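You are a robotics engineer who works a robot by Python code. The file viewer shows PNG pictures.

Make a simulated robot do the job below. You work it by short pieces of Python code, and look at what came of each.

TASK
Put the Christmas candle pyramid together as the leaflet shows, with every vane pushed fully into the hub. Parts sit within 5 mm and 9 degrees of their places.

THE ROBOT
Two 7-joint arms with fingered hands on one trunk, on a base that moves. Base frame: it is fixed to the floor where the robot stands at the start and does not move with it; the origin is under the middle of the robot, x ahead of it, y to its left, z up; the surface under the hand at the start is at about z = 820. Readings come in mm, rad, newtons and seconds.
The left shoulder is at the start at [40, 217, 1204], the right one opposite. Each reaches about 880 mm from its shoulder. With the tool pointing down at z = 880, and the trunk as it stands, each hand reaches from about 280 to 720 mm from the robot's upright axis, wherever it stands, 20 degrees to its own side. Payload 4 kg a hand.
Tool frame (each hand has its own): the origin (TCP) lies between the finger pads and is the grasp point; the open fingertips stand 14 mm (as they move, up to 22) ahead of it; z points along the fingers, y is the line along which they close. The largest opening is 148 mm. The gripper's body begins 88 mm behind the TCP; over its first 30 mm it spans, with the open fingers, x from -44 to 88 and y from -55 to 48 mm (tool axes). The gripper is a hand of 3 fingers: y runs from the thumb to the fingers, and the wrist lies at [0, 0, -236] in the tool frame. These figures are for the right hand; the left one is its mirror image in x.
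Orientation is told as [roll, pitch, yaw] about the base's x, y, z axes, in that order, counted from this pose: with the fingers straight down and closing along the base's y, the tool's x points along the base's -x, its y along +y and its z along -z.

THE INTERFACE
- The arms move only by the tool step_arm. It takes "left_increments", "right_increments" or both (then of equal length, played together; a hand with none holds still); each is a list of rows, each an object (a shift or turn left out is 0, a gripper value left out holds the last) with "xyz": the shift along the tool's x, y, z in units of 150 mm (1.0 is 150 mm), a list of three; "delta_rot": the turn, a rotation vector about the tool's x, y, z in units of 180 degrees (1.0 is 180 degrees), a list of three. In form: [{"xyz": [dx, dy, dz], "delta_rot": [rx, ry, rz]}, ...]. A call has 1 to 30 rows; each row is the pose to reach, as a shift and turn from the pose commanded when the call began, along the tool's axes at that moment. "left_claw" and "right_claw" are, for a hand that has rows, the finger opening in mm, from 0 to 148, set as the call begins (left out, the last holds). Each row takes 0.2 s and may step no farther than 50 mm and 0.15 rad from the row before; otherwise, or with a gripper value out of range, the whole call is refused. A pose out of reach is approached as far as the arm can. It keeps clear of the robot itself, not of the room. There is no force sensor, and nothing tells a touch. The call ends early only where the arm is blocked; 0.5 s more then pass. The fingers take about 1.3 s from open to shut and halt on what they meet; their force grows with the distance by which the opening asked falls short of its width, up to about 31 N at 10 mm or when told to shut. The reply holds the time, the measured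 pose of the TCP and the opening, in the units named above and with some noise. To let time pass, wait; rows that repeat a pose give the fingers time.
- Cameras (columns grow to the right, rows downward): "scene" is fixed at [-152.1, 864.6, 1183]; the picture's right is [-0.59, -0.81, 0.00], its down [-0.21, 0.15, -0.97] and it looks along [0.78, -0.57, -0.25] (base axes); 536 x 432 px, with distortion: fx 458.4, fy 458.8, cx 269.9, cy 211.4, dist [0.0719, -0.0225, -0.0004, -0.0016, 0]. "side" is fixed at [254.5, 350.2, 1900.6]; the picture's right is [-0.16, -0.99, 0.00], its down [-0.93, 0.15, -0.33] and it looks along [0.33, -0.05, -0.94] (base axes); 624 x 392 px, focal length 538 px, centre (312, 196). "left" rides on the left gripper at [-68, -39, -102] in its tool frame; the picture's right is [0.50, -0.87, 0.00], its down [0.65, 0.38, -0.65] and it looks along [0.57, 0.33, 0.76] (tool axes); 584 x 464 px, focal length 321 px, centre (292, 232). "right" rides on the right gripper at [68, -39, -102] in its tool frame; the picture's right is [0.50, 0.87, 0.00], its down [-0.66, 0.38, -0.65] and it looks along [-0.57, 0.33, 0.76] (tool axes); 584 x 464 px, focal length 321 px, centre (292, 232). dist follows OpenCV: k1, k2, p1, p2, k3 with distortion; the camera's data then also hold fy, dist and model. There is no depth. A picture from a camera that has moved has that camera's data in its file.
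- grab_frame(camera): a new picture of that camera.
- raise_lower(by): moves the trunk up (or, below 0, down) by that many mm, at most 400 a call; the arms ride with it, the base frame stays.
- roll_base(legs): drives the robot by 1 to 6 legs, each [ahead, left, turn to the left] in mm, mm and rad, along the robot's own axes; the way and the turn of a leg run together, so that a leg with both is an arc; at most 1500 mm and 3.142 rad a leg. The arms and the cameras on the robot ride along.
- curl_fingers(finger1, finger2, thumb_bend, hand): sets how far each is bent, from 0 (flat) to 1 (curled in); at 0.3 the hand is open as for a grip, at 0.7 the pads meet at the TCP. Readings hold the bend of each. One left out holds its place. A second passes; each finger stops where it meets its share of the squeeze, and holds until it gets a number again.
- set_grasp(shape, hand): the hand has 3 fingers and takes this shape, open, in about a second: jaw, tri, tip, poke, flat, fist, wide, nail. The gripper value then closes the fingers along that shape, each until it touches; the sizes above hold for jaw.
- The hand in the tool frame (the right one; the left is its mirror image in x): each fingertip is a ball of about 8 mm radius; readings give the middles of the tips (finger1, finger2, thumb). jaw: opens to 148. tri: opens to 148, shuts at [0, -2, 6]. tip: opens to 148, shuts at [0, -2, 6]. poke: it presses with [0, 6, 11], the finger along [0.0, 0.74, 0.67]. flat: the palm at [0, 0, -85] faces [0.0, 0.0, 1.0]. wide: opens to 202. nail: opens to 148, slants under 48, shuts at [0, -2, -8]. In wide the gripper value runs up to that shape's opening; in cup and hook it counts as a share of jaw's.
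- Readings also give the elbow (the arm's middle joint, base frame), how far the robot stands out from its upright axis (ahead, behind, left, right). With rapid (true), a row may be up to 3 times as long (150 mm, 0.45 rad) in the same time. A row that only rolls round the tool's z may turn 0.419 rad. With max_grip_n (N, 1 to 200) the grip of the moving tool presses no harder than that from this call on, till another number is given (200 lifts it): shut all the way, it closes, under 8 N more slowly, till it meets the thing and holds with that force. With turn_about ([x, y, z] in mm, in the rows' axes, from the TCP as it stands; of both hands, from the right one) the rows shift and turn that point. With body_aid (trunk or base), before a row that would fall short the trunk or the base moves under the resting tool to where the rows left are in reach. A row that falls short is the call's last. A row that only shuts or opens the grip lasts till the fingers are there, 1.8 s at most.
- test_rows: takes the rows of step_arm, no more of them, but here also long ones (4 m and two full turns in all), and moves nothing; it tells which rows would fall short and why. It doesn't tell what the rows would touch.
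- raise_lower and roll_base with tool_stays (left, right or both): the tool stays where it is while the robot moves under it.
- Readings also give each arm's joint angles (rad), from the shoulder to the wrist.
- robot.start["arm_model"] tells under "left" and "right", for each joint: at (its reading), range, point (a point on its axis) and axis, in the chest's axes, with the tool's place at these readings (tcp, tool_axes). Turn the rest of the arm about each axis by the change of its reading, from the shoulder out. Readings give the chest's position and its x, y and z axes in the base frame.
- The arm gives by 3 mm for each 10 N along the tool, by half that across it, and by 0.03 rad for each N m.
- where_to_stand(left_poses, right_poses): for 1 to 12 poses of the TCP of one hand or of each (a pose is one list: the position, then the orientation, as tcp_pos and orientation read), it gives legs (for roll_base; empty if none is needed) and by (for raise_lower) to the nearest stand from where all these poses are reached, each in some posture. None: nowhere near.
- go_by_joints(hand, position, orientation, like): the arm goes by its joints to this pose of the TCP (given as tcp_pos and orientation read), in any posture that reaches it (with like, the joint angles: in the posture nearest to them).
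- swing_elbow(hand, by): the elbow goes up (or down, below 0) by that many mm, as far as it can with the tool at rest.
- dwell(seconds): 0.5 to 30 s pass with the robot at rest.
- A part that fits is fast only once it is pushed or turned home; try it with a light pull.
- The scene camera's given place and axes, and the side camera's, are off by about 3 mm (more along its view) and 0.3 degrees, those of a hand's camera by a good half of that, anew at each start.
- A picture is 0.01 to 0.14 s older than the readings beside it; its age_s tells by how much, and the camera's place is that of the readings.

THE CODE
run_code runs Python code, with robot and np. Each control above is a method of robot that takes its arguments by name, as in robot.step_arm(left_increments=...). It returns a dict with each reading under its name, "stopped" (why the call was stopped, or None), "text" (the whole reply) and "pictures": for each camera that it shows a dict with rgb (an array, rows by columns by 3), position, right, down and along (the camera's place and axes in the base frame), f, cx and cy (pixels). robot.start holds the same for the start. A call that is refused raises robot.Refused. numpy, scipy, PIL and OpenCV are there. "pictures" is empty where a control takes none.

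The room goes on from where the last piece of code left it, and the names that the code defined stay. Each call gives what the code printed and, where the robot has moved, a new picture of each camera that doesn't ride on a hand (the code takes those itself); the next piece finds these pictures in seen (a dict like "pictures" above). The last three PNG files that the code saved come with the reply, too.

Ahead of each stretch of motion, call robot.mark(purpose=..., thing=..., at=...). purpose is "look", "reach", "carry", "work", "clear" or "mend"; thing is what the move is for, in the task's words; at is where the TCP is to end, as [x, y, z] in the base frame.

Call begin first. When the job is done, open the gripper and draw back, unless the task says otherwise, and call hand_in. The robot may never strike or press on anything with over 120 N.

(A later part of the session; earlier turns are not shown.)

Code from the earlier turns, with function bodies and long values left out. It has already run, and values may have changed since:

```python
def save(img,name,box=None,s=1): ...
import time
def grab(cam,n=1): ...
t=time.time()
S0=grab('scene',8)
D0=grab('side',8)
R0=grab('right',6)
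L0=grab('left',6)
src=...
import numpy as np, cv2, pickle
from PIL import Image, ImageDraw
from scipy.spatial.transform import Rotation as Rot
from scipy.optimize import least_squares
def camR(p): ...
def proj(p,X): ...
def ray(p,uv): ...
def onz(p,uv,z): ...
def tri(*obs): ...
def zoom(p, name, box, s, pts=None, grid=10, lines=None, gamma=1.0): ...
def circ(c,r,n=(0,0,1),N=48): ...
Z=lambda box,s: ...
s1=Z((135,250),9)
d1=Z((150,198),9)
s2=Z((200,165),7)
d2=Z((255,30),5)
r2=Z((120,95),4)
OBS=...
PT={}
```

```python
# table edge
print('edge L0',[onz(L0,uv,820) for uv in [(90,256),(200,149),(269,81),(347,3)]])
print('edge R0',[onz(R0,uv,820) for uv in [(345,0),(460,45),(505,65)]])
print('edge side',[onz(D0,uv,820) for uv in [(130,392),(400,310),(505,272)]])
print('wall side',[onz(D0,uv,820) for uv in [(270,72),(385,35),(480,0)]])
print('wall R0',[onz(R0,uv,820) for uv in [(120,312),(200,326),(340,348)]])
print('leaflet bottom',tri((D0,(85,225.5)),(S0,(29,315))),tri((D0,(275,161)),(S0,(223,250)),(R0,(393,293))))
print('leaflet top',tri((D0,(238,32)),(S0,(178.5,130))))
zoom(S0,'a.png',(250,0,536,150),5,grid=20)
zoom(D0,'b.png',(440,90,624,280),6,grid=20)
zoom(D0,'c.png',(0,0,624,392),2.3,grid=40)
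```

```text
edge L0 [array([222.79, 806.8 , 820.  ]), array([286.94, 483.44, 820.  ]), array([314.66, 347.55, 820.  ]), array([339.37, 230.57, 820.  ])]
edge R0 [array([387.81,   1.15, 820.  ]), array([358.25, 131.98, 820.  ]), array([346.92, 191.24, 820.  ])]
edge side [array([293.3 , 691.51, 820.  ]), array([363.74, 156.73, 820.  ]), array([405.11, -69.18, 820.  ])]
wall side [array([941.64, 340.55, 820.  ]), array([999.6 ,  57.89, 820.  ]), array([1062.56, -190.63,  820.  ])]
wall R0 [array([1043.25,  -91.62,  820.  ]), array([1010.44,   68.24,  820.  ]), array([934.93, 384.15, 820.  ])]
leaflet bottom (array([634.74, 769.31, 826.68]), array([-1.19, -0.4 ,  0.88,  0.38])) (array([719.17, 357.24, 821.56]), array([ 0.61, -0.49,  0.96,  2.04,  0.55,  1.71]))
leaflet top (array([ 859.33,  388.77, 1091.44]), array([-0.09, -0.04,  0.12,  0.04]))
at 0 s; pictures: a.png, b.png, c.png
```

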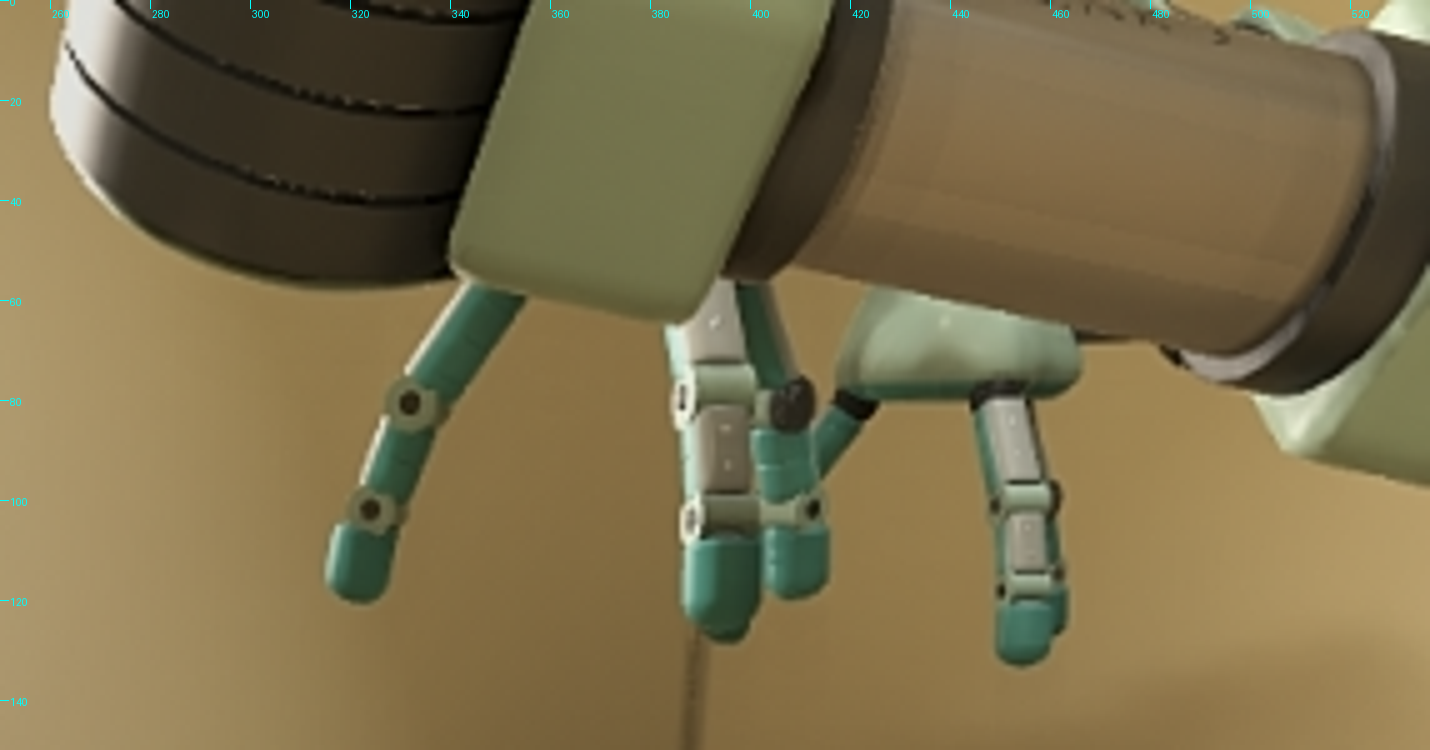

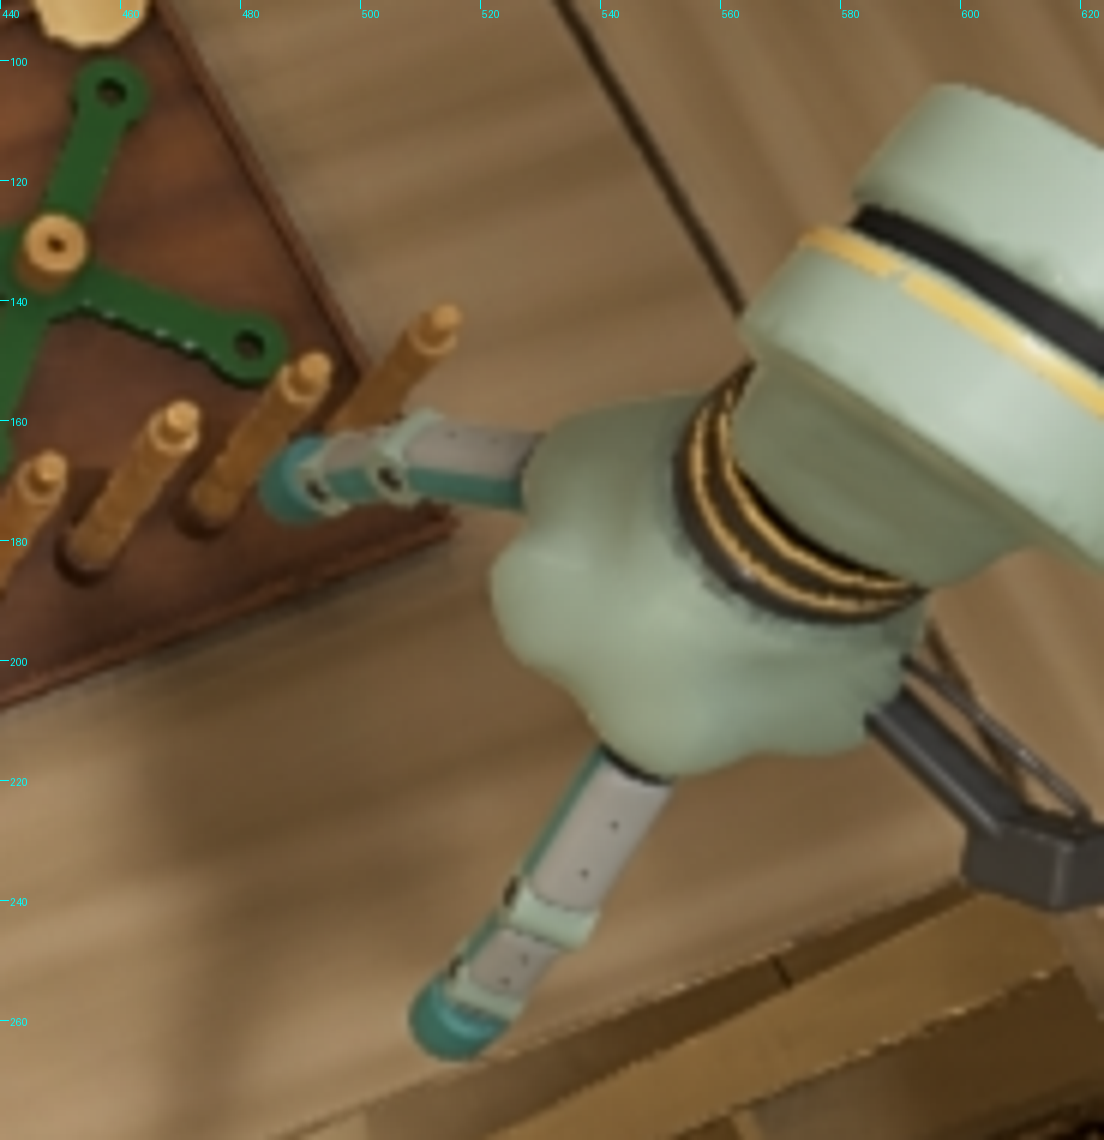

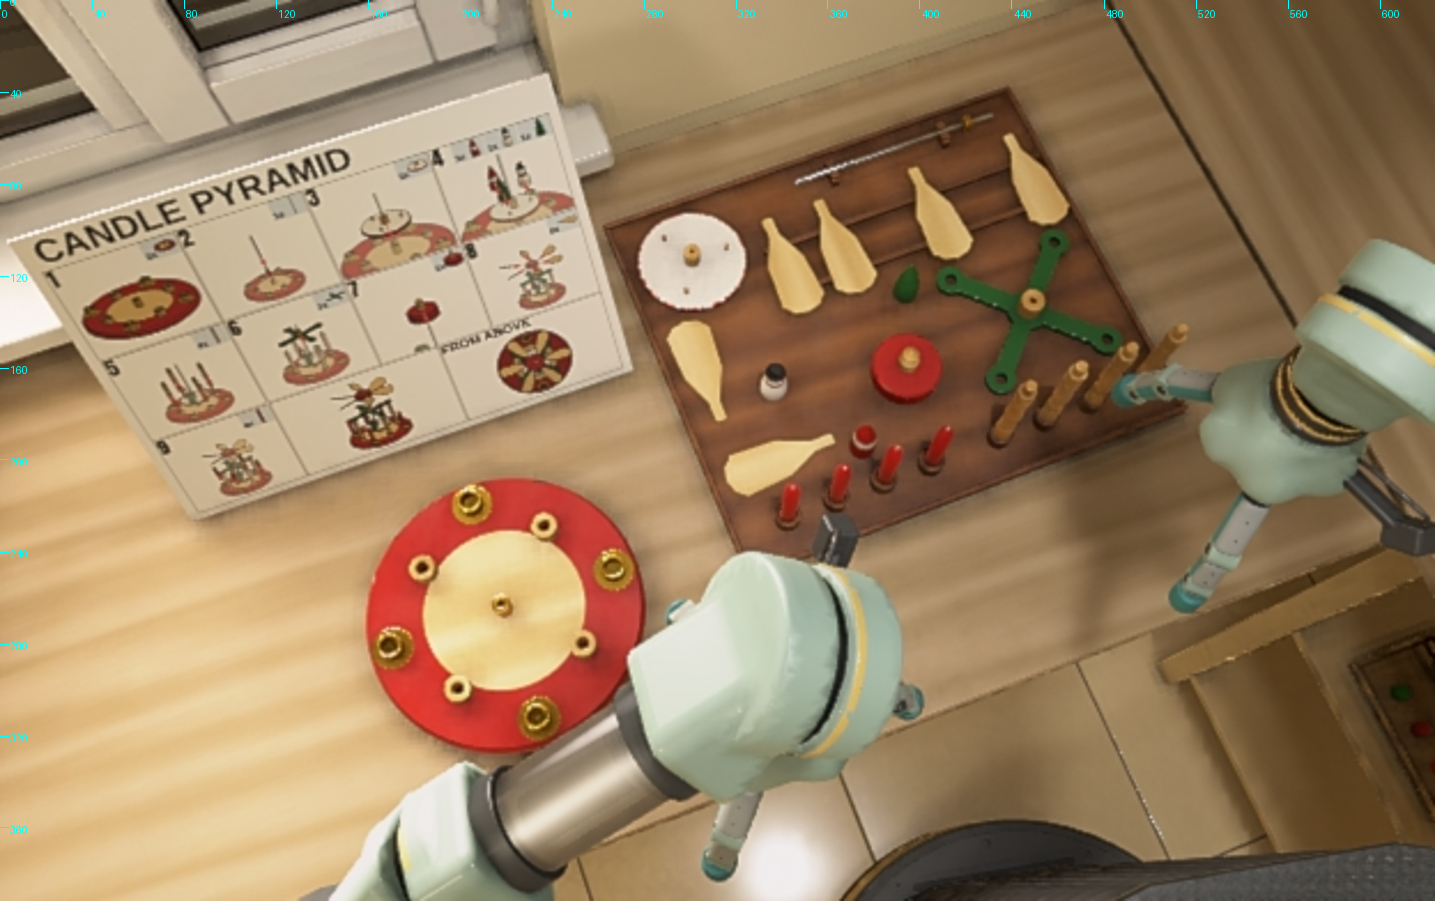

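```python
for i in range(5):
    p=robot.grab_frame(camera='right')['pictures']['right']; print(p['position'],np.array(p['along'])*1000,np.array(p['right'])*1000)
print({k:v for k,v in p.items() if k!='rgb'})
print(robot.start['right_tcp_pos'],robot.start['right_orientation'])
zoom(S0,'a.png',(230,200,536,432),4.5,grid=20,gamma=0.7)
import inspect
print([m for m in dir(robot) if not m.startswith('_')])
```

```text
[ 384.8  -62.  1213.7] [ 565.9  325.7 -757.4] [-497.7  867.4    1.1]
[ 384.8  -62.  1213.7] [ 565.9  325.7 -757.4] [-497.7  867.4    1.1]
[ 384.8  -62.  1213.7] [ 565.9  325.7 -757.4] [-497.7  867.4    1.1]
[ 384.8  -62.  1213.7] [ 565.9  325.7 -757.4] [-497.7  867.4    1.1]
[ 384.8  -62.  1213.7] [ 565.9  325.7 -757.4] [-497.7  867.4    1.1]
{'position': array([ 384.8,  -62. , 1213.7]), 'right': array([-0.5 ,  0.87,  0.  ]), 'down': array([0.66, 0.38, 0.65]), 'along': array([ 0.57,  0.33, -0.76]), 'f': 321.4, 'cx': 292.0, 'cy': 232.0, 'age_s': 0.027}
[451.7, -22.6, 1110.3] [0.001, 0.002, -0.004]
['Refused', 'start']
at 0 s; pictures: a.png
```

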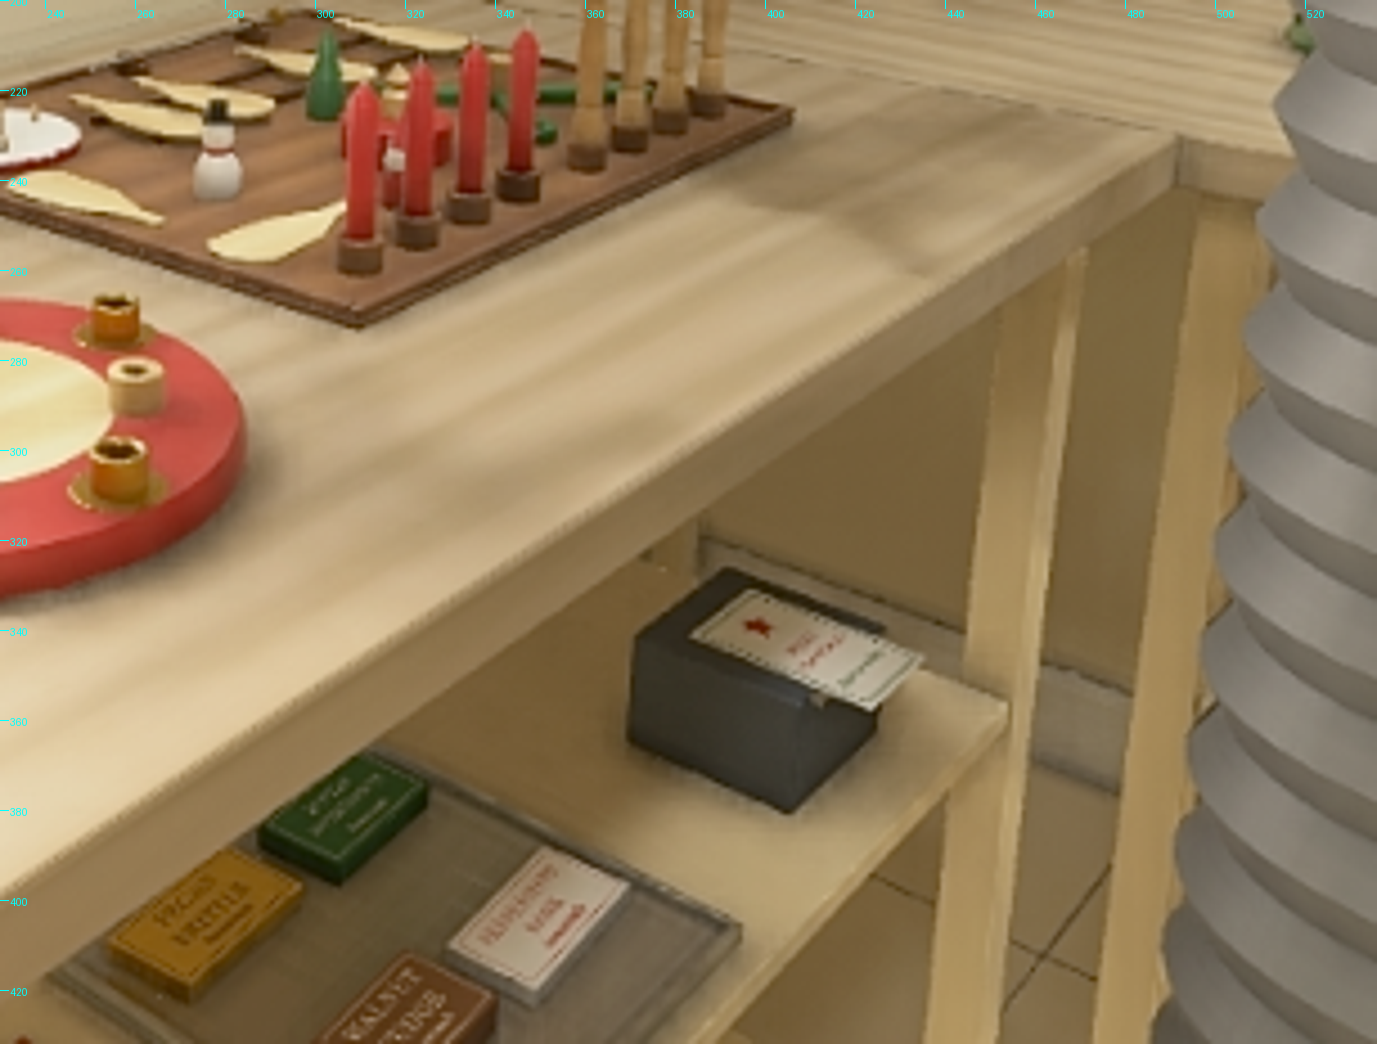

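```python
TH=np.radians(12.3); U=np.array([np.cos(TH),np.sin(TH),0]); V=np.array([-np.sin(TH),np.cos(TH),0]); ZZ=np.array([0,0,1.])
def uv(X): X=np.asarray(X); return np.array([X@U,X@V,X[2]])
def W(u,v,z): return u*U+v*V+z*ZZ
def onplane(p,px,n,c):
    o,d=ray(p,px); return o+d*(c-o@n)/(d@n)
s3=Z((230,200),4.5)
print('table corner',uv(onz(S0,s3(1178,135),820)))
for u0 in (400,420,440,460):
    print(u0,'shelf edge',[uv(onplane(S0,s3(*q),U,u0)) for q in [(1005,707),(680,1040)]], 'leg',uv(onplane(S0,s3(1070,260),U,u0)))
for z in (100,200,300):
    print(z,[ (onz(D0,q,z)[:2], np.linalg.norm(onz(D0,q,z)[:2]-[0,3]).round()) for q in [(440,357),(366,390),(495,374)]], [np.linalg.norm(onz(L0,q,z)[:2]-[0,3]).round() for q in [(340,55),(352,110),(385,143)]])
# bellows silhouette from scene cam
for q in [(513,223),(482,420),(520,160)]:
    o,d=ray(S0,q); t=-((o[:2]-[0,3])@d[:2])/(d[:2]@d[:2]); print(o+t*d)
for z in (300,600,900,1000): print(z,[onz(D0,q,z) for q in [(500,385),(560,372),(620,368)]])
zoom(L0,'a.png',(280,0,584,280),4,grid=20,gamma=0.6)
zoom(D0,'b.png',(340,280,624,392),5,grid=20,gamma=0.6)
```

```text
table corner [ 375.51 -400.2   820.  ]
400 shelf edge [array([ 400.  , -281.08,  485.82]), array([400.  , 119.41, 504.32])] leg [ 400.   -311.72  760.05]
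420 shelf edge [array([ 420.  , -344.64,  447.56]), array([420.  ,  77.82, 467.07])] leg [ 420.   -376.96  736.83]
440 shelf edge [array([ 440.  , -408.21,  409.3 ]), array([440.  ,  36.24, 429.82])] leg [ 440.   -442.21  713.62]
460 shelf edge [array([ 460.  , -471.77,  371.04]), array([460.  ,  -5.35, 392.57])] leg [ 460.   -507.46  690.41]
100 [(array([271.01, -67.94]), np.float64(280.0)), (array([209.96, 185.19]), np.float64(278.0)), (array([ 193.42, -228.43]), np.float64(302.0))] [np.float64(273.0), np.float64(291.0), np.float64(333.0)]
200 [(array([270.1 , -44.72]), np.float64(274.0)), (array([212.44, 194.35]), np.float64(286.0)), (array([ 196.81, -196.3 ]), np.float64(280.0))] [np.float64(286.0), np.float64(283.0), np.float64(296.0)]
300 [(array([269.18, -21.49]), np.float64(270.0)), (array([214.91, 203.52]), np.float64(294.0)), (array([ 200.2 , -164.16]), np.float64(261.0))] [np.float64(300.0), np.float64(280.0), np.float64(266.0)]
[207.51 100.68 967.48]
[214.36 106.64 586.49]
[ 209.83  102.67 1072.1 ]
300 [array([ 169.59, -170.23,  300.  ]), array([ 176.92, -347.05,  300.  ]), array([ 160.96, -518.22,  300.  ])]
600 [array([185.51, -72.69, 600.  ]), array([ 191.46, -216.36,  600.  ]), array([ 178.49, -355.45,  600.  ])]
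900 [array([201.42,  24.86, 900.  ]), array([206.  , -85.68, 900.  ]), array([ 196.02, -192.68,  900.  ])]
1000 [array([ 206.73,   57.37, 1000.  ]), array([ 210.85,  -42.11, 1000.  ]), array([ 201.87, -138.43, 1000.  ])]
at 0 s; pictures: a.png, b.png
```

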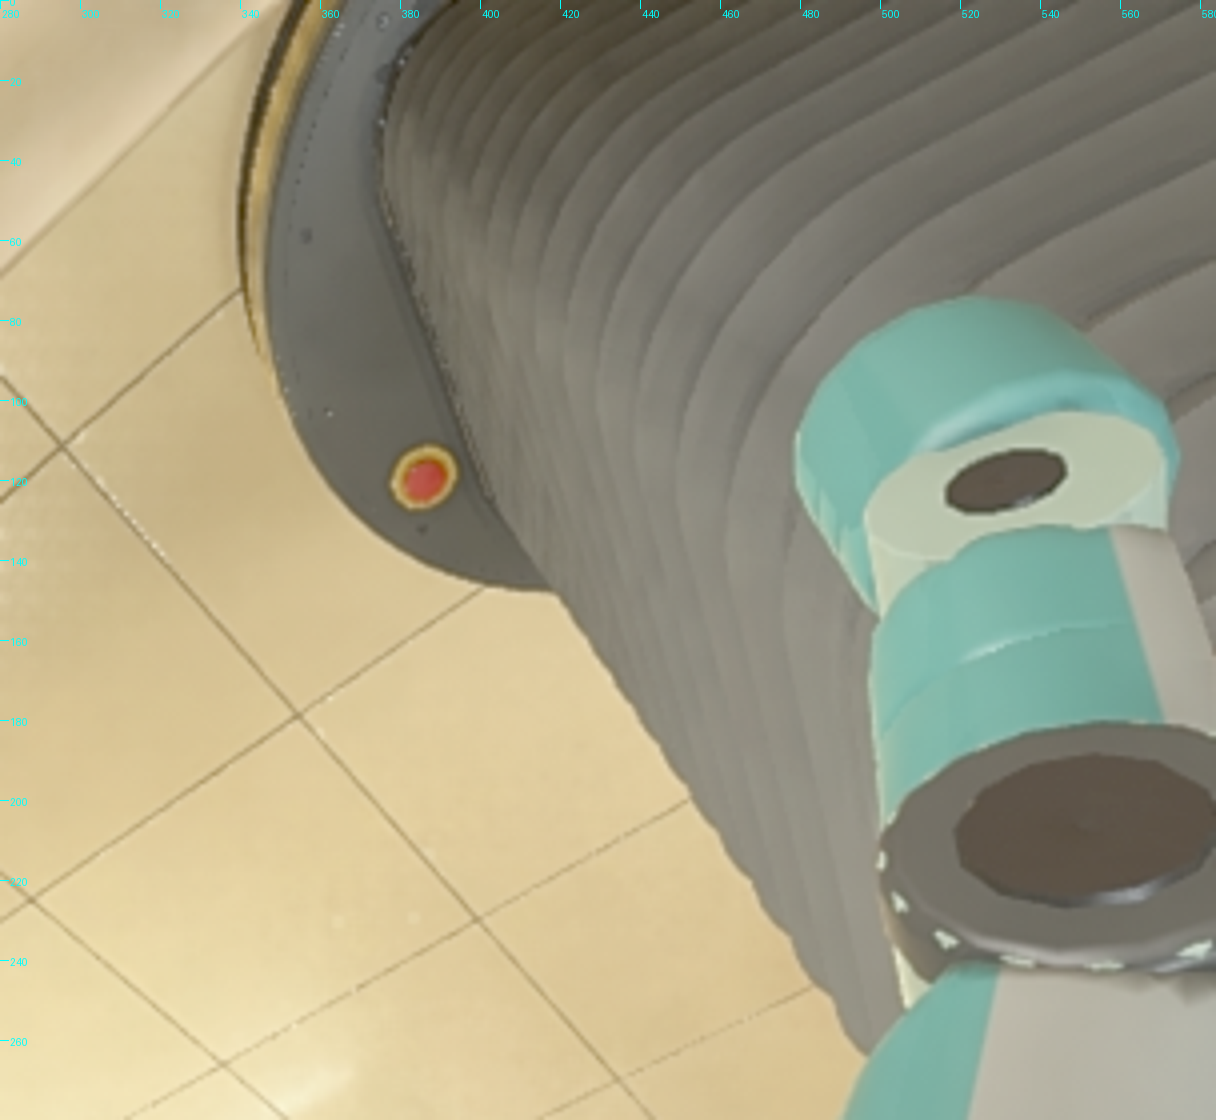

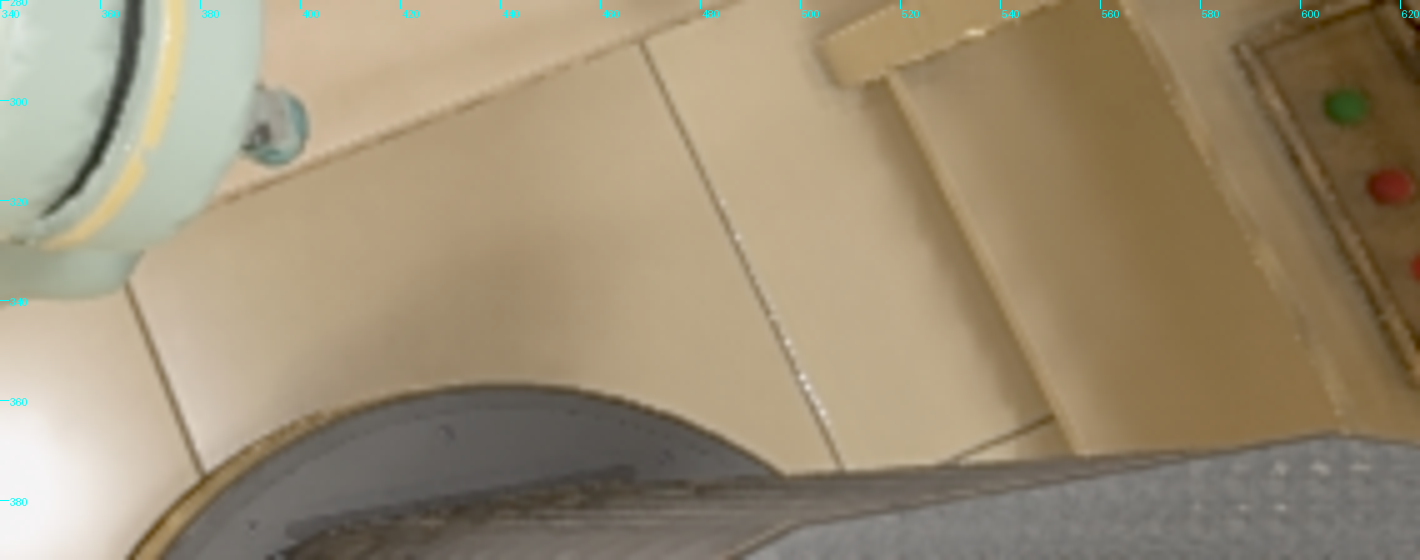

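```python
src2=r'''
AM=robot.start['arm_model']
R0m=np.diag([-1.,1,-1])
def rpy2R(o): return Rot.from_euler('xyz',o).as_matrix()@R0m
def R2rpy(R): return Rot.from_matrix(R@R0m).as_euler('xyz')
def rotm(a,ang): a=np.asarray(a,float); return Rot.from_rotvec(a/np.linalg.norm(a)*ang).as_matrix()
def rotd(a,d): return rotm(a,np.radians(d))
class Arm:
    def __init__(s,h):
        m=AM[h]; s.h=h; s.at=np.array(m['at']); s.rg=np.array(m['range']); s.p=np.array(m['point']); s.a=np.array(m['axis']); s.a/=np.linalg.norm(s.a,axis=1)[:,None]
        s.t=np.array(m['tcp']); R=np.array(m['tool_axes']).T; u,_,vt=np.linalg.svd(R); s.R=u@vt
        s.K=[np.array([[0,-a[2],a[1]],[a[2],0,-a[0]],[-a[1],a[0],0]]) for a in s.a]
    def fk(s,q):
        R=np.eye(3); t=np.zeros(3); P=[];A=[]
        for i in range(7):
            P.append(R@s.p[i]+t); A.append(R@s.a[i]); d=q[i]-s.at[i]; K=s.K[i]
            Ri=np.eye(3)+np.sin(d)*K+(1-np.cos(d))*K@K
            t=t+R@(s.p[i]-Ri@s.p[i]); R=R@Ri
        return R@s.t+t,R@s.R,np.array(P),np.array(A)
    def ik(s,q,pos,R,it=60,mid=0.0,margin=0.03):
        q=np.array(q,float); lo=s.rg[:,0]+margin; hi=s.rg[:,1]-margin
        for k in range(it):
            p,Rc,P,A=s.fk(q); e=np.r_[(pos-p)/300,Rot.from_matrix(R@Rc.T).as_rotvec()]
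            if np.linalg.norm(e)<3e-4 and (mid==0 or k>15): break
            J=np.r_[np.cross(A,p-P).T/300,A.T]; w=np.ones(7)
            for _ in range(3):
                Jw=J*w; Ji=Jw.T@np.linalg.inv(Jw@Jw.T+1e-4*np.eye(6)); dq=Ji@e
                if mid: 
                    x=(q-s.rg.mean(1))/(np.diff(s.rg)[:,0]/2); dq+=w*((np.eye(7)-Ji@Jw)@(-mid*x**5))
                b=((q+dq<lo)|(q+dq>hi))&(w>0)&((q<=lo+1e-6)|(q>=hi-1e-6))
                if not b.any(): break
                w[b]=0
            n=np.abs(dq).max()
            if n>0.3: dq*=0.3/n
            q=np.clip(q+dq,lo,hi)
        p,Rc,P,A=s.fk(q)
        return q,np.linalg.norm(pos-p)+300*np.linalg.norm(Rot.from_matrix(R@Rc.T).as_rotvec())
ARM={h:Arm(h) for h in ('left','right')}
def chest(u0,v0,th,z=1203.7):
    Rc=rotd([0,0,1],th+12.3); return W(u0,v0,z)+Rc@np.array([4.5,-1,0]),Rc
def toolR(zdir,ydir):
    z=np.asarray(zdir,float); z=z/np.linalg.norm(z); y=np.asarray(ydir,float); y=y-(y@z)*z; y/=np.linalg.norm(y); return np.array([np.cross(y,z),y,z]).T
def hd(az): # horizontal direction, azimuth in degrees from table U toward V
    a=np.radians(az); return np.cos(a)*U+np.sin(a)*V
def Rdown(yaz,lean_az=0,lean=0):
    # fingers down, tool y at azimuth yaz; then the wrist leans toward azimuth lean_az by lean degrees
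    return rotd(np.cross(ZZ,hd(lean_az)),lean)@toolR(-ZZ,hd(yaz))
def follow(h,q,ch,poses,mid=0.1):
    a=ARM[h]; c,Rc=ch; out=[]; p0,R0_,_,_=a.fk(q)
    for pos,R in poses:
        p1=Rc.T@(pos-c); R1=Rc.T@R; rv=Rot.from_matrix(R1@R0_.T).as_rotvec()
        n=int(max(np.linalg.norm(p1-p0)/60,np.linalg.norm(rv)/0.2))+1; worst=0
        for k in range(1,n+1):
            q,e=a.ik(q,p0+(p1-p0)*k/n,Rot.from_rotvec(rv*k/n).as_matrix()@R0_,mid=mid); worst=max(worst,e)
        P=a.fk(q)[2]; out.append((q.copy(),e,worst,uv(c+Rc@P[3]))); p0,R0_=p1,R1
    return out
'''
open('lib2.py','w').write(src2); exec(src2)
for k in PT: print(k,uv(PT[k]))
qR=np.array(robot.start['right_joint angles']); qL=np.array(robot.start['left_joint angles'])
for st in [(115,150,15),(115,180,20),(115,200,25)]:
    ch=chest(*st); print(st)
    Rg=Rdown(0,180,15)
    poses=[(W(880,-100,960),Rg),(W(902,-100,838),Rg),(W(860,-80,1000),Rg),(W(601,380,1050),toolR(hd(60),hd(-30))),(W(601,380,980),toolR(hd(60),hd(-30)))]
    for o in follow('right',qR,ch,poses): print(o[0],round(o[1],1),round(o[2],1),o[3])
```

```text
bear [600.39 379.35 863.23]
sA [654.32 323.7  856.77]
sB [544.21 325.87 856.25]
sC [546.37 436.34 856.8 ]
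sD [656.29 434.06 857.66]
cA [699.46 378.04 857.71]
cB [597.43 280.16 856.65]
cC [500.73 382.36 856.84]
cD [602.   480.17 857.56]
p1 [589.74 -94.76 952.87]
p2 [ 589.84 -142.02  952.46]
p3 [ 589.91 -189.37  952.15]
p4 [ 589.41 -237.04  952.38]
k1 [588.69 116.46 918.31]
k2 [588.95  69.65 917.47]
k3 [588.94  21.87 917.88]
k4 [589.05 -25.78 917.4 ]
tree [756.9  -75.51 880.76]
snow [708.76  80.93 876.55]
santa [628.89  27.93 875.46]
hubtip [678.7  -38.83 879.63]
tt [859.85 103.96 852.37]
cross [ 698.7  -176.94  845.87]
x1 [ 753.63 -120.47  828.06]
x2 [ 755.45 -233.22  825.88]
x3 [ 643.22 -233.64  825.07]
x4 [ 642.64 -121.01  826.35]
shA [902.04 -19.45 836.4 ]
shB [ 902.16 -235.81  838.  ]
collar [ 901.29 -206.39  839.97]
trayFL [549.19 169.55 827.83]
trayFR [ 551.1  -271.27  827.88]
trayBR [ 935.77 -272.    821.95]
trayBL [931.15 171.59 822.68]
v1 [874.25  22.74 838.51]
v2 [875.88 -34.13 834.89]
v3 [ 876.85 -136.16  833.46]
v4 [ 876.52 -240.29  834.6 ]
v5 [698.46 137.3  828.55]
(115, 150, 15)
[ 1.37  0.68 -1.13  0.85 -2.54  1.77  2.97] 0.0 0.0 [ 551.61 -175.81 1158.92]
[ 1.34  0.33 -1.51  0.06 -1.89  1.29  2.7 ] 40.9 40.9 [ 567.57  -49.86 1124.71]
[ 1.62  0.34 -1.71  0.06 -1.98  1.73  2.6 ] 60.4 60.4 [ 576.06  -49.57 1218.67]
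[ 1.03 -0.24 -1.87  0.06  0.56  1.3   1.85] 311.7 325.4 [ 465.15  134.68 1018.75]
[ 0.88 -0.24 -1.82  0.06  0.59  1.33  1.67] 267.4 290.7 [435.63 129.71 979.69]
(115, 180, 20)
[ 1.33  0.88 -1.11  0.97 -2.5   1.77  2.97] 0.0 0.0 [ 551.77 -175.74 1157.26]
[ 1.22  0.7  -1.17  0.55 -2.29  1.39  2.93] 0.0 0.0 [ 566.14 -117.17 1112.9 ]
[ 1.33  0.9  -1.    1.14 -2.65  1.97  2.97] 0.0 0.0 [ 548.21 -183.62 1161.  ]
[ 0.39 -0.37  0.39  2.03 -2.83  1.93  2.97] 150.8 150.8 [332.51 156.11 896.56]
[ 0.29 -0.37  0.35  1.98 -2.83  1.83  2.97] 134.6 141.3 [305.3  147.17 883.94]
(115, 200, 25)
[ 1.26  1.06 -1.06  1.05 -2.47  1.76  2.97] 0.0 0.0 [ 551.49 -174.78 1157.27]
[ 1.11  0.89 -1.05  0.71 -2.34  1.42  2.95] 0.0 0.0 [ 565.79 -126.07 1106.34]
[ 1.26  1.08 -0.95  1.21 -2.6   1.96  2.97] 0.0 0.0 [ 547.45 -182.   1161.35]
[ 0.37 -0.37  0.53  2.13 -2.83  1.99  2.97] 128.1 128.1 [329.29 189.16 891.92]
[ 0.28 -0.37  0.49  2.08 -2.83  1.89  2.97] 114.1 119.3 [303.81 178.27 880.4 ]
at 0 s; pictures: none, as the robot has not moved
```

```python
src3=r'''
rng=np.random.default_rng(0)
def sols(h,ch,pos,R,n=40,elz=960):
    a=ARM[h]; c,Rc=ch; out=[]
    for i in range(n):
        q0=rng.uniform(a.rg[:,0],a.rg[:,1]); q0[0]=rng.uniform(0,2); q0[1]=rng.uniform(0,1.3); q0[2]=rng.uniform(-1.8,.5); q0[3]=rng.uniform(.5,2)
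        q,e=a.ik(q0,Rc.T@(pos-c),Rc.T@R,it=40,mid=0.3)
        if e<1:
            el=uv(c+Rc@a.fk(q)[2][3]); m=np.minimum(q-a.rg[:,0],a.rg[:,1]-q).min()
            if el[2]>elz: out.append((m,q,el))
    out.sort(key=lambda x:-x[0]); res=[]
    for sg in (1,-1):
        o=[x for x in out if x[1][5]*sg>0]
        res.append(o[0] if o else None)
    return res
def show(name,res):
    print(name.ljust(12),' | '.join('none'.ljust(60) if r is None else '%.2f %s %s'%(r[0],r[1],r[2].round()) for r in res))
'''
open('lib3.py','w').write(src3); exec(src3)
t=time.time()
for st in [(115,280,25)]:
    ch=chest(*st); print(st)
    show('R shaft',sols('right',ch,W(902,-100,838),Rdown(0,180,20)))
    for az in (30,60,90):
        show('R ins%d'%az,sols('right',ch,W(601,380,980),toolR(hd(az),hd(az-90))))
    for ya in (0,90,180,270):
        show('R base%d'%ya,sols('right',ch,W(601,380,980),Rdown(ya)))
    for ya in (0,90,180,270):
        show('R post%d'%ya,sols('right',ch,W(590,-190,940),Rdown(ya)))
    for ya in (0,90,180,270):
        show('L base%d'%ya,sols('left',ch,W(601,380,1060),Rdown(ya,150,15)))
print(time.time()-t)
```

```text
(115, 280, 25)
R shaft      0.63 [1.14 0.47 1.29 0.67 1.95 1.51 2.02] [ 585.   48. 1083.] | 0.63 [ 0.92  0.61  0.58  0.67  0.48 -1.66  0.11] [ 561.    1. 1050.]
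R ins30      0.18 [ 0.73  0.65 -1.55  2.34  1.72  1.88 -0.7 ] [514.   8. 974.] | 0.18 [ 1.05  0.6  -1.95  2.34  0.06 -2.25 -2.2 ] [ 566.   48. 1038.]
R ins60      0.25 [ 0.79  0.99 -1.51  2.26  2.01  0.85  0.03] [ 513.  -94. 1046.] | 0.25 [ 0.87  0.99 -1.62  2.26 -0.69 -0.91 -2.6 ] [ 522.  -90. 1058.]
R ins90      0.60 [ 1.2   1.03 -1.86  1.92  0.75  0.58  1.64] [ 546.  -91. 1120.] | 0.60 [ 1.08  1.05 -1.69  1.92 -2.26 -0.51 -1.1 ] [ 536.  -98. 1103.]
R base0      0.73 [ 1.68  0.51 -1.69  1.78 -2.05  1.79 -1.99] [ 608.  101. 1238.] | 0.65 [ 1.7   0.5  -1.73  1.78  2.21 -1.75  2.24] [ 608.  102. 1245.]
R base90     0.43 [ 1.5   0.51 -1.44  1.78 -2.31  2.08  2.58] [ 609.  102. 1185.] | 0.65 [ 1.7   0.5  -1.73  1.78  2.21 -1.75  0.67] [ 608.  102. 1245.]
R base180    0.73 [ 1.64  0.51 -1.64  1.78 -2.1   1.85  1.12] [ 609.  101. 1227.] | 0.65 [ 1.78  0.49 -1.84  1.78  2.21 -1.64 -0.96] [ 605.  105. 1266.]
R base270    0.73 [ 1.64  0.51 -1.63  1.78 -2.11  1.85 -0.45] [ 609.  101. 1225.] | 0.64 [ 1.57  0.51 -1.54  1.78  2.22 -1.95 -2.37] [ 610.  101. 1207.]
R post0      0.71 [1.4  0.38 1.56 1.8  1.01 2.06 0.71] [ 606.   88. 1151.] | 0.71 [ 1.35  0.38  1.53  1.8  -0.66 -2.15 -0.98] [ 603.   86. 1136.]
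R post90     0.71 [ 1.41  0.38  1.56  1.8   1.01  2.05 -0.85] [ 606.   88. 1154.] | 0.69 [ 1.33  1.87 -1.51  1.8   2.1  -1.66 -0.71] [ 324. -259. 1225.]
R post180    0.71 [ 1.65  0.39  1.71  1.8   1.04  1.66 -2.25] [ 609.   84. 1226.] | 0.71 [ 1.45  0.38  1.59  1.8  -0.82 -1.98  2.05] [ 608.   89. 1165.]
R post270    0.69 [ 1.48  1.87 -1.61  1.8  -2.11  1.74 -1.74] [ 322. -260. 1210.] | 0.71 [ 1.36  0.38  1.53  1.8  -0.67 -2.14  0.58] [ 604.   86. 1138.]
L base0      0.47 [ 1.83  0.07 -1.65  1.57 -1.89  1.53 -2.52] [ 384.  636. 1297.] | 0.46 [ 1.65  0.06 -1.41  1.57  2.09 -1.83  1.66] [ 394.  638. 1239.]
L base90     0.47 [ 1.75  0.07 -1.55  1.57 -2.02  1.65 -0.99] [ 388.  639. 1273.] | 0.23 [ 2.13 -0.02 -2.07  1.57  2.37 -1.05  2.78] [ 361.  592. 1388.]
L base180    0.47 [ 1.77  0.07 -1.57  1.57 -1.99  1.62  0.59] [ 387.  639. 1278.] | 0.47 [ 1.75  0.07 -1.54  1.57  2.11 -1.66 -1.56] [ 389.  639. 1271.]
L base270    0.47 [ 1.77  0.07 -1.57  1.57 -1.99  1.63  2.16] [ 388.  639. 1278.] | 0.47 [ 1.77  0.07 -1.57  1.57  2.12 -1.63 -0.01] [ 387.  639. 1278.]
14.058796405792236
at 0 s; pictures: none, as the robot has not moved
```

```python
src4=r'''
ST=dict(robot.start); LOG=[]
def upd(r):
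    for k,v in r.items():
        if k not in('pictures',): ST[k]=v
    LOG.append({k:v for k,v in r.items() if k not in('pictures','text')})
    if r.get('stopped'): print('STOPPED:',r['stopped'])
    return r
def meas(h): return np.array(ST[h+'_tcp_pos'],float),rpy2R(ST[h+'_orientation'])
def curchest(): 
    R=np.array(ST['chest axes'],float).T; u,_,vt=np.linalg.svd(R); return np.array(ST['chest position'],float),u@vt
def mkpath(start,wps,smooth=0.5,dt=0.2,w=0.62):
    # wps: (pos,R[,speed mm/s]); corners blended, eased in and out
    h=0.01; p0,R0_=start; ps=[p0]; qs=[Rot.from_matrix(R0_).as_quat()]
    for wp in wps:
        p1,R1=np.asarray(wp[0],float),wp[1]; v=wp[2] if len(wp)>2 else 220.
        if R1 is None: R1=R0_
        rv=Rot.from_matrix(R1@R0_.T).as_rotvec(); T=max(np.linalg.norm(p1-p0)/v,np.linalg.norm(rv)/(w*min(1,v/60.)),0.02); n=int(np.ceil(T/h))
        s=np.arange(1,n+1)/n
        ps+=list(p0+np.outer(s,p1-p0)); qs+=list((Rot.from_rotvec(np.outer(s,rv))*Rot.from_matrix(R0_)).as_quat()); p0,R0_=p1,R1
    ps=np.array(ps); qs=np.array(qs)
    for i in range(1,len(qs)):
        if qs[i]@qs[i-1]<0: qs[i]*=-1
    k=max(int(smooth/h),1); X=np.c_[ps,qs]; X=np.r_[np.repeat(X[:1],k-1,0),X,np.repeat(X[-1:],k-1,0)]
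    X=np.stack([np.convolve(X[:,j],np.ones(k)/k,'valid') for j in range(7)],1)
    n=int(np.ceil((len(X)-1)*h/dt)); idx=np.round(np.arange(1,n+1)/n*(len(X)-1)).astype(int)
    return [(X[i,:3],Rot.from_quat(X[i,3:]).as_matrix()) for i in idx]
def torows(start,path):
    p0,R0_=start
    return [{'xyz':[float(x) for x in R0_.T@(p-p0)/150],'delta_rot':[float(x) for x in Rot.from_matrix(R0_.T@R).as_rotvec()/np.pi]} for p,R in path]
def pose(h):
    return meas(h)
def report(h):
    p,R=pose(h); print(h,'uv',uv(p),'xyz',p,'z',uv(R[:,2]),'y',uv(R[:,1]),'w',ST[h+'_width'],'q',np.array(ST[h+'_joint angles']),'el',uv(ST[h+'_elbow']).round(),'t',ST['time'])
def go(right=None,left=None,rc=None,lc=None,smooth=0.5,test=False,starts=None,quiet=False,**kw):
    P={};S={}
    for h,w in(('right',right),('left',left)):
        if w is not None:
            S[h]=(starts or {}).get(h) or pose(h); P[h]=mkpath(S[h],w,smooth)
    n=max(len(p) for p in P.values())
    for h in P: P[h]=P[h]+[P[h][-1]]*(n-len(P[h]))
    if test:
        a={}
        for h in P:
            pp=P[h] if n<=30 else [P[h][i] for i in np.round(np.linspace(0,n-1,30)).astype(int)]
            a[h+'_increments']=torows(S[h],pp)
        r=robot.test_rows(**a); print(n,'rows:',r['text']); return r
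    nch=int(np.ceil(n/30)); cuts=np.round(np.linspace(0,n,nch+1)).astype(int)
    for c in range(nch):
        a=dict(kw)
        for h in P:
            a[h+'_increments']=torows(S[h] if c==0 else P[h][cuts[c]-1],P[h][cuts[c]:cuts[c+1]])
        if c==0:
            if rc is not None: a['right_claw']=float(rc)
            if lc is not None: a['left_claw']=float(lc)
        r=upd(robot.step_arm(**a))
        if r.get('stopped'): break
    if not quiet:
        for h in P: report(h); print('  miss',uv(pose(h)[0]-P[h][-1][0]),'rot deg',np.degrees(uv(Rot.from_matrix(pose(h)[1]@P[h][-1][1].T).as_rotvec())),'rows',n)
    return r
def mark(purpose,thing,at): robot.mark(purpose=purpose,thing=thing,at=[round(float(x),1) for x in at])
'''
open('lib4.py','w').write(src4); exec(src4)
# finger geometry from the scene picture of the left hand
pL,RL=meas('left'); s5=Z((250,0),5)
e=RL@np.array([-np.cos(np.pi/6),np.sin(np.pi/6),0]); n=np.cross(e,RL[:,2]); 
if n@(S0['position']-pL)<0: n=-n
for nm,q,off in [('PIP',(410,403),8),('DIP',(370,510),8),('tip',(359,572),0),('tipend',(358,603),0),('tipL',(326,560),0),('tipR',(394,560),0),('prox',(495,290),0),('PIPout',(385,400),8)]:
    X=onplane(S0,s5(*q),n,n@pL+off)-pL; print(nm,round(X@e,1),round(X@RL[:,2],1))
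stand=(115,280,25); ch=chest(*stand); c0=curchest()
def rel(pos,R,ch=ch,c0=c0): 
    M=c0[1]@ch[1].T; return (c0[0]+M@(pos-ch[0]),M@R)
Lpark=(W(540,630,1010),Rdown(250))
print(rel(*Lpark))
r=go(left=[rel(*Lpark)],test=True); print({k:v for k,v in r.items() if k!='text'})
Rg=Rdown(0,180,20)
for az in (45,60,75,90):
    Ri=toolR(hd(az),hd(az-90))
    go(right=[rel(W(880,-100,960),Rg),rel(W(902,-100,838),Rg),rel(W(860,-80,1000),Rg),rel(W(601,380,1030),Ri),rel(W(601,380,980),Ri)],test=True)
```

```text
PIP 69.3 -51.1
DIP 81.2 -18.9
tip 86.8 0.8
tipend 86.8 10.6
tipL 98.1 -2.8
tipR 75.2 -3.2
prox 46.1 -83.7
PIPout 77.4 -52.0
(array([ 532.48,  140.62, 1007.59]), array([[ 0.71, -0.71, -0.  ],
       [-0.71, -0.71, -0.  ],
       [-0.  ,  0.  , -1.  ]]))
22 rows: every row is in reach
left fingertips at the last pose, as now bent (base frame): [[453.0, 160.0, 1003.0], [553.0, 60.0, 1003.0], [590.0, 197.0, 1003.0]]
{'stopped': None, 'every row is in reach': '', 'left fingertips at the last pose, as now bent (base frame)': [[453.0, 160.0, 1003.0], [553.0, 60.0, 1003.0], [590.0, 197.0, 1003.0]], 'pictures': {}}
40 rows: right hand would fall short: row 21, 22, 23, 24, 25, 26, 27, 28, 29, 30 (row 21: joint 5, 7 at its end (1 is at the shoulder); short by 11.0 mm and 0.035 rad; another posture of the arm reaches the last pose; with body_aid the robot looks for a place from which the rows are in reach)
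right fingertips at the last pose, as now bent (base frame): [[501.0, -150.0, 1051.0], [501.0, -150.0, 909.0], [459.0, -34.0, 980.0]]
40 rows: right hand would fall short: row 23, 24, 25, 26, 27, 28, 29, 30 (row 23: joint 5, 7 at its end (1 is at the shoulder); short by 65.0 mm and 0.209 rad; another posture of the arm reaches the last pose; with body_aid the robot looks for a place from which the rows are in reach)
right fingertips at the last pose, as now bent (base frame): [[510.0, -143.0, 1051.0], [510.0, -143.0, 909.0], [439.0, -43.0, 980.0]]
40 rows: right hand would fall short: row 25, 26, 27, 28, 29, 30 (row 25: joint 5, 7 at its end (1 is at the shoulder); short by 22.0 mm and 0.052 rad; another posture of the arm reaches the last pose; with body_aid the robot looks for a place from which the rows are in reach)
right fingertips at the last pose, as now bent (base frame): [[517.0, -135.0, 1051.0], [516.0, -135.0, 909.0], [422.0, -56.0, 980.0]]
40 rows: right hand would fall short: row 29, 30 (row 29: the arm would meet the robot's body; short by 24.0 mm and 0.052 rad; another posture of the arm reaches the last pose; with body_aid the robot looks for a place from which the rows are in reach)
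right fingertips at the last pose, as now bent (base frame): [[521.0, -125.0, 1051.0], [521.0, -125.0, 909.0], [409.0, -73.0, 980.0]]
at 0 s; pictures: scene, side
```

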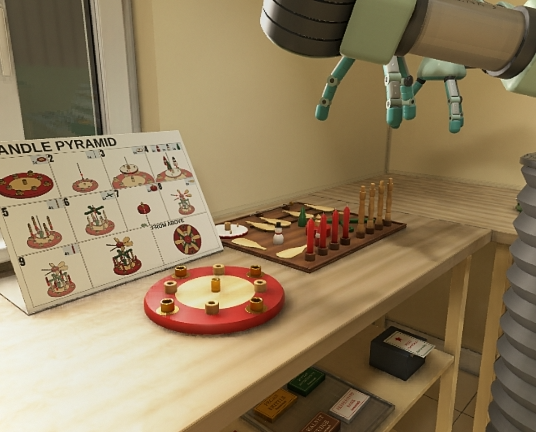

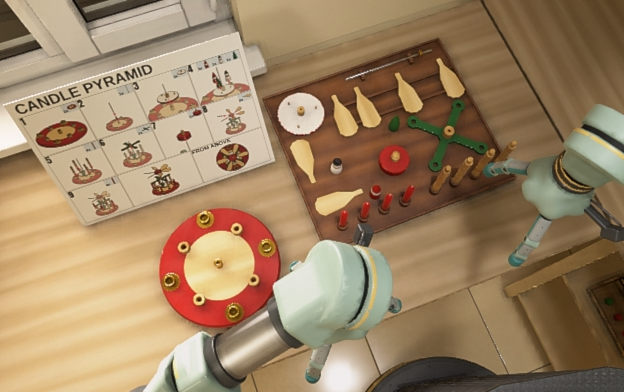

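```python
Rg=Rdown(0,180,20)
for az in (90,105,120):
  for q0 in (qR,):
    Ri=toolR(hd(az),hd(az-90)); print('az',az)
    poses=[(W(720,60,1060),Rdown(45,180,5)),(W(880,-100,920),Rg),(W(902,-100,838),Rg),(W(870,-80,960),Rg),(W(720,170,1050),rotd(hd(az-90),60)@Rdown(az-90)),(W(601,380,1030),Ri),(W(601,380,980),Ri)]
    for o in follow('right',q0,ch,poses,mid=0.2): print(o[0],round(o[1],1),round(o[2],1),o[3].round())
qn=np.array([1.7,0.5,-1.73,1.78,2.21,-1.75,0.67])
for az in (45,60,75):
    Ri=toolR(hd(az),hd(az-90)); print('neg az',az)
    poses=[(W(720,60,1060),Rdown(45,180,5)),(W(880,-100,920),Rg),(W(902,-100,838),Rg),(W(870,-80,960),Rg),(W(601,380,1030),Ri),(W(601,380,980),Ri)]
    for o in follow('right',qn,ch,poses,mid=0.2): print(o[0],round(o[1],1),round(o[2],1),o[3].round())
```

```text
az 90
[ 1.85  1.23 -1.65  1.74 -2.23  2.09  2.58] 0.0 0.0 [ 516. -144. 1243.]
[ 1.13  1.18 -1.06  1.01 -2.27  1.46  2.96] 0.0 0.0 [ 522. -133. 1147.]
[ 1.06  1.   -1.07  0.67 -2.15  1.24  2.85] 0.0 0.0 [ 547.  -85. 1112.]
[ 1.11  1.19 -0.92  1.15 -2.42  1.64  2.97] 0.0 0.0 [ 518. -139. 1151.]
[ 0.59  0.67  0.34  1.6  -2.48  2.41  2.97] 0.0 0.0 [506. -39. 988.]
[ 0.4  -0.17  0.57  2.02 -2.67  2.33  2.97] 0.0 0.0 [374. 211. 881.]
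[ 0.28 -0.1   0.49  1.92 -2.47  2.1   2.97] 0.0 0.0 [349. 174. 862.]
az 105
[ 1.85  1.23 -1.65  1.74 -2.23  2.09  2.58] 0.0 0.0 [ 516. -144. 1243.]
[ 1.13  1.18 -1.06  1.01 -2.27  1.46  2.96] 0.0 0.0 [ 522. -133. 1147.]
[ 1.06  1.   -1.07  0.67 -2.15  1.24  2.85] 0.0 0.0 [ 547.  -85. 1112.]
[ 1.11  1.19 -0.92  1.15 -2.42  1.64  2.97] 0.0 0.0 [ 518. -139. 1151.]
[ 1.13  1.2  -1.04  1.33 -1.23  1.66  2.84] 0.0 0.0 [ 517. -139. 1152.]
[ 1.31  1.02 -1.79  1.78  0.09  0.79  2.28] 0.0 0.0 [ 557.  -81. 1142.]
[ 1.19  0.97 -1.77  1.68  0.07  0.86  2.18] 0.0 0.0 [ 556.  -69. 1113.]
az 120
[ 1.85  1.23 -1.65  1.74 -2.23  2.09  2.58] 0.0 0.0 [ 516. -144. 1243.]
[ 1.13  1.18 -1.06  1.01 -2.27  1.46  2.96] 0.0 0.0 [ 522. -133. 1147.]
[ 1.06  1.   -1.07  0.67 -2.15  1.24  2.85] 0.0 0.0 [ 547.  -85. 1112.]
[ 1.11  1.19 -0.92  1.15 -2.42  1.64  2.97] 0.0 0.0 [ 518. -139. 1151.]
[ 1.42  1.06 -1.44  1.04 -1.27  2.02  2.39] 0.0 0.0 [ 556.  -91. 1178.]
[ 1.32  0.89 -1.75  1.51 -0.25  1.22  2.36] 0.0 0.0 [ 576.  -40. 1136.]
[ 1.22  0.84 -1.74  1.41 -0.27  1.28  2.26] 0.0 0.0 [ 574.  -26. 1108.]
neg az 45
[ 1.87  1.23 -1.67  1.73  2.33 -2.08  0.85] 0.0 0.0 [ 515. -144. 1245.]
[ 1.2   1.19 -1.19  1.01  1.76 -1.41  0.65] 0.0 0.0 [ 523. -135. 1157.]
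[ 1.04  1.   -1.01  0.67  1.64 -1.26  0.4 ] 0.0 0.0 [ 547.  -84. 1108.]
[ 1.12  1.2  -0.94  1.15  1.72 -1.63  0.81] 0.0 0.0 [ 518. -139. 1153.]
[-0.01  0.16 -0.23  2.46  0.42 -0.98  1.88] 0.0 0.0 [291.  64. 843.]
[-0.11  0.16 -0.22  2.34  0.37 -0.72  1.74] 0.0 0.0 [257.  47. 842.]
neg az 60
[ 1.87  1.23 -1.67  1.73  2.33 -2.08  0.85] 0.0 0.0 [ 515. -144. 1245.]
[ 1.2   1.19 -1.19  1.01  1.76 -1.41  0.65] 0.0 0.0 [ 523. -135. 1157.]
[ 1.04  1.   -1.01  0.67  1.64 -1.26  0.4 ] 0.0 0.0 [ 547.  -84. 1108.]
[ 1.12  1.2  -0.94  1.15  1.72 -1.63  0.81] 0.0 0.0 [ 518. -139. 1153.]
[ 0.08  0.5  -0.28  2.38  0.7  -0.75  1.87] 0.0 0.0 [365. -31. 884.]
[-0.01  0.48 -0.29  2.26  0.72 -0.55  1.66] 0.0 0.0 [335. -37. 876.]
neg az 75
[ 1.87  1.23 -1.67  1.73  2.33 -2.08  0.85] 0.0 0.0 [ 515. -144. 1245.]
[ 1.2   1.19 -1.19  1.01  1.76 -1.41  0.65] 0.0 0.0 [ 523. -135. 1157.]
[ 1.04  1.   -1.01  0.67  1.64 -1.26  0.4 ] 0.0 0.0 [ 547.  -84. 1108.]
[ 1.12  1.2  -0.94  1.15  1.72 -1.63  0.81] 0.0 0.0 [ 518. -139. 1153.]
[ 0.29  0.87 -0.56  2.22  1.02 -0.3   1.63] 0.0 0.0 [ 445. -105.  975.]
[ 0.29  0.89 -0.71  2.11  1.05 -0.09  1.42] 0.0 0.0 [ 442. -109.  977.]
at 0 s; pictures: none, as the robot has not moved
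```

```python
Rprep=(W(700,70,1060),Rdown(45,180,5))
r=go(left=[rel(*Lpark)],right=[rel(*Rprep)],test=True)
if 'every row' in r['text']:
    mark('reach','shaft',rel(*Rprep)[0])
    r=go(left=[rel(*Lpark)],right=[rel(*Rprep)])
    print(r['text']); print(r['pictures'].keys())
    for h in('left','right'):
        p=robot.grab_frame(camera=h)['pictures'][h]; pm,Rm=meas(h); print(Rm.T@(p['position']-pm), Rm.T@camR(p).T*1000)
```

```text
22 rows: every row is in reach
left fingertips at the last pose, as now bent (base frame): [[453.0, 160.0, 1003.0], [553.0, 60.0, 1003.0], [590.0, 197.0, 1003.0]]
right fingertips at the last pose, as now bent (base frame): [[455.0, -355.0, 1052.0], [503.0, -489.0, 1061.0], [364.0, -464.0, 1049.0]]
right uv [ 337.95 -519.21 1059.4 ] xyz [ 440.8 -435.3 1059.4] z [ 0.06 -0.05 -1.  ] y [0.99 0.13 0.06] w 147.7 q [ 1.72  1.26 -1.49  1.85 -2.28  2.15  2.63] el [  54. -582. 1239.] t 5.5
  miss [-0.41 -0.77  0.62] rot deg [ 0.32  0.   -0.15] rows 22
left uv [ 548.25   24.26 1008.7 ] xyz [ 530.5  140.5 1008.7] z [-0.01  0.   -1.  ] y [-0.84 -0.54  0.01] w 147.9 q [ 1.45  0.49 -1.26  1.6  -2.51  2.3   1.02] el [ 442.  276. 1182.] t 5.5
  miss [-1.96  0.3   1.11] rot deg [ 0.07  0.32 -0.18] rows 22
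time: 5.5
left_tcp_pos: [530.5, 140.5, 1008.7]
left_orientation: [0.008, -0.006, 2.353]
left_width: 147.9
left_shape: jaw
left_bend: [0.3, 0.3, 0.3]
left_fingertips: [[-71.1, 40.5, 5.7], [70.9, 41.4, 5.8], [-0.3, -82.1, 6.1]]
left_joint angles: [1.449, 0.494, -1.264, 1.6, -2.51, 2.3, 1.018]
left_elbow: [372.8, 363.7, 1182.0]
right_tcp_pos: [440.8, -435.3, 1059.4]
right_orientation: [0.058, -0.056, -1.226]
right_width: 147.7
right_shape: jaw
right_bend: [0.3, 0.3, 0.3]
right_fingertips: [[70.5, 41.0, 6.3], [-70.7, 41.3, 5.9], [-0.2, -81.8, 5.7]]
right_joint angles: [1.723, 1.262, -1.487, 1.852, -2.283, 2.152, 2.635]
right_elbow: [177.0, -557.4, 1239.4]
left joints allow a turn about the tool's z of: [4.189, -2.269]
right joints allow a turn about the tool's z of: [0.698, -5.76]
trunk travel left (down, up): [-375.0, 131.0]
robot x, y, heading: [0.2, 3.4, 0.001]
stands out: [602.0, 276.0, 438.0, 625.0]
chest position: [5.3, -0.6, 1212.8]
chest axes: [[1.0, 0.0, -0.0043], [0.0, 1.0, 0.0012], [0.0043, -0.0012, 1.0]]
dict_keys([])
[ -67.14  -38.07 -102.91] [[ 501.72  654.25  565.89]
 [-865.03  380.15  327.43]
 [  -0.9  -653.79  756.67]]
[  67.41  -38.82 -102.35] [[ 500.91 -654.27 -566.59]
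 [ 865.5   378.56  328.02]
 [  -0.13 -654.69  755.9 ]]
at 5 s; pictures: scene, side
```

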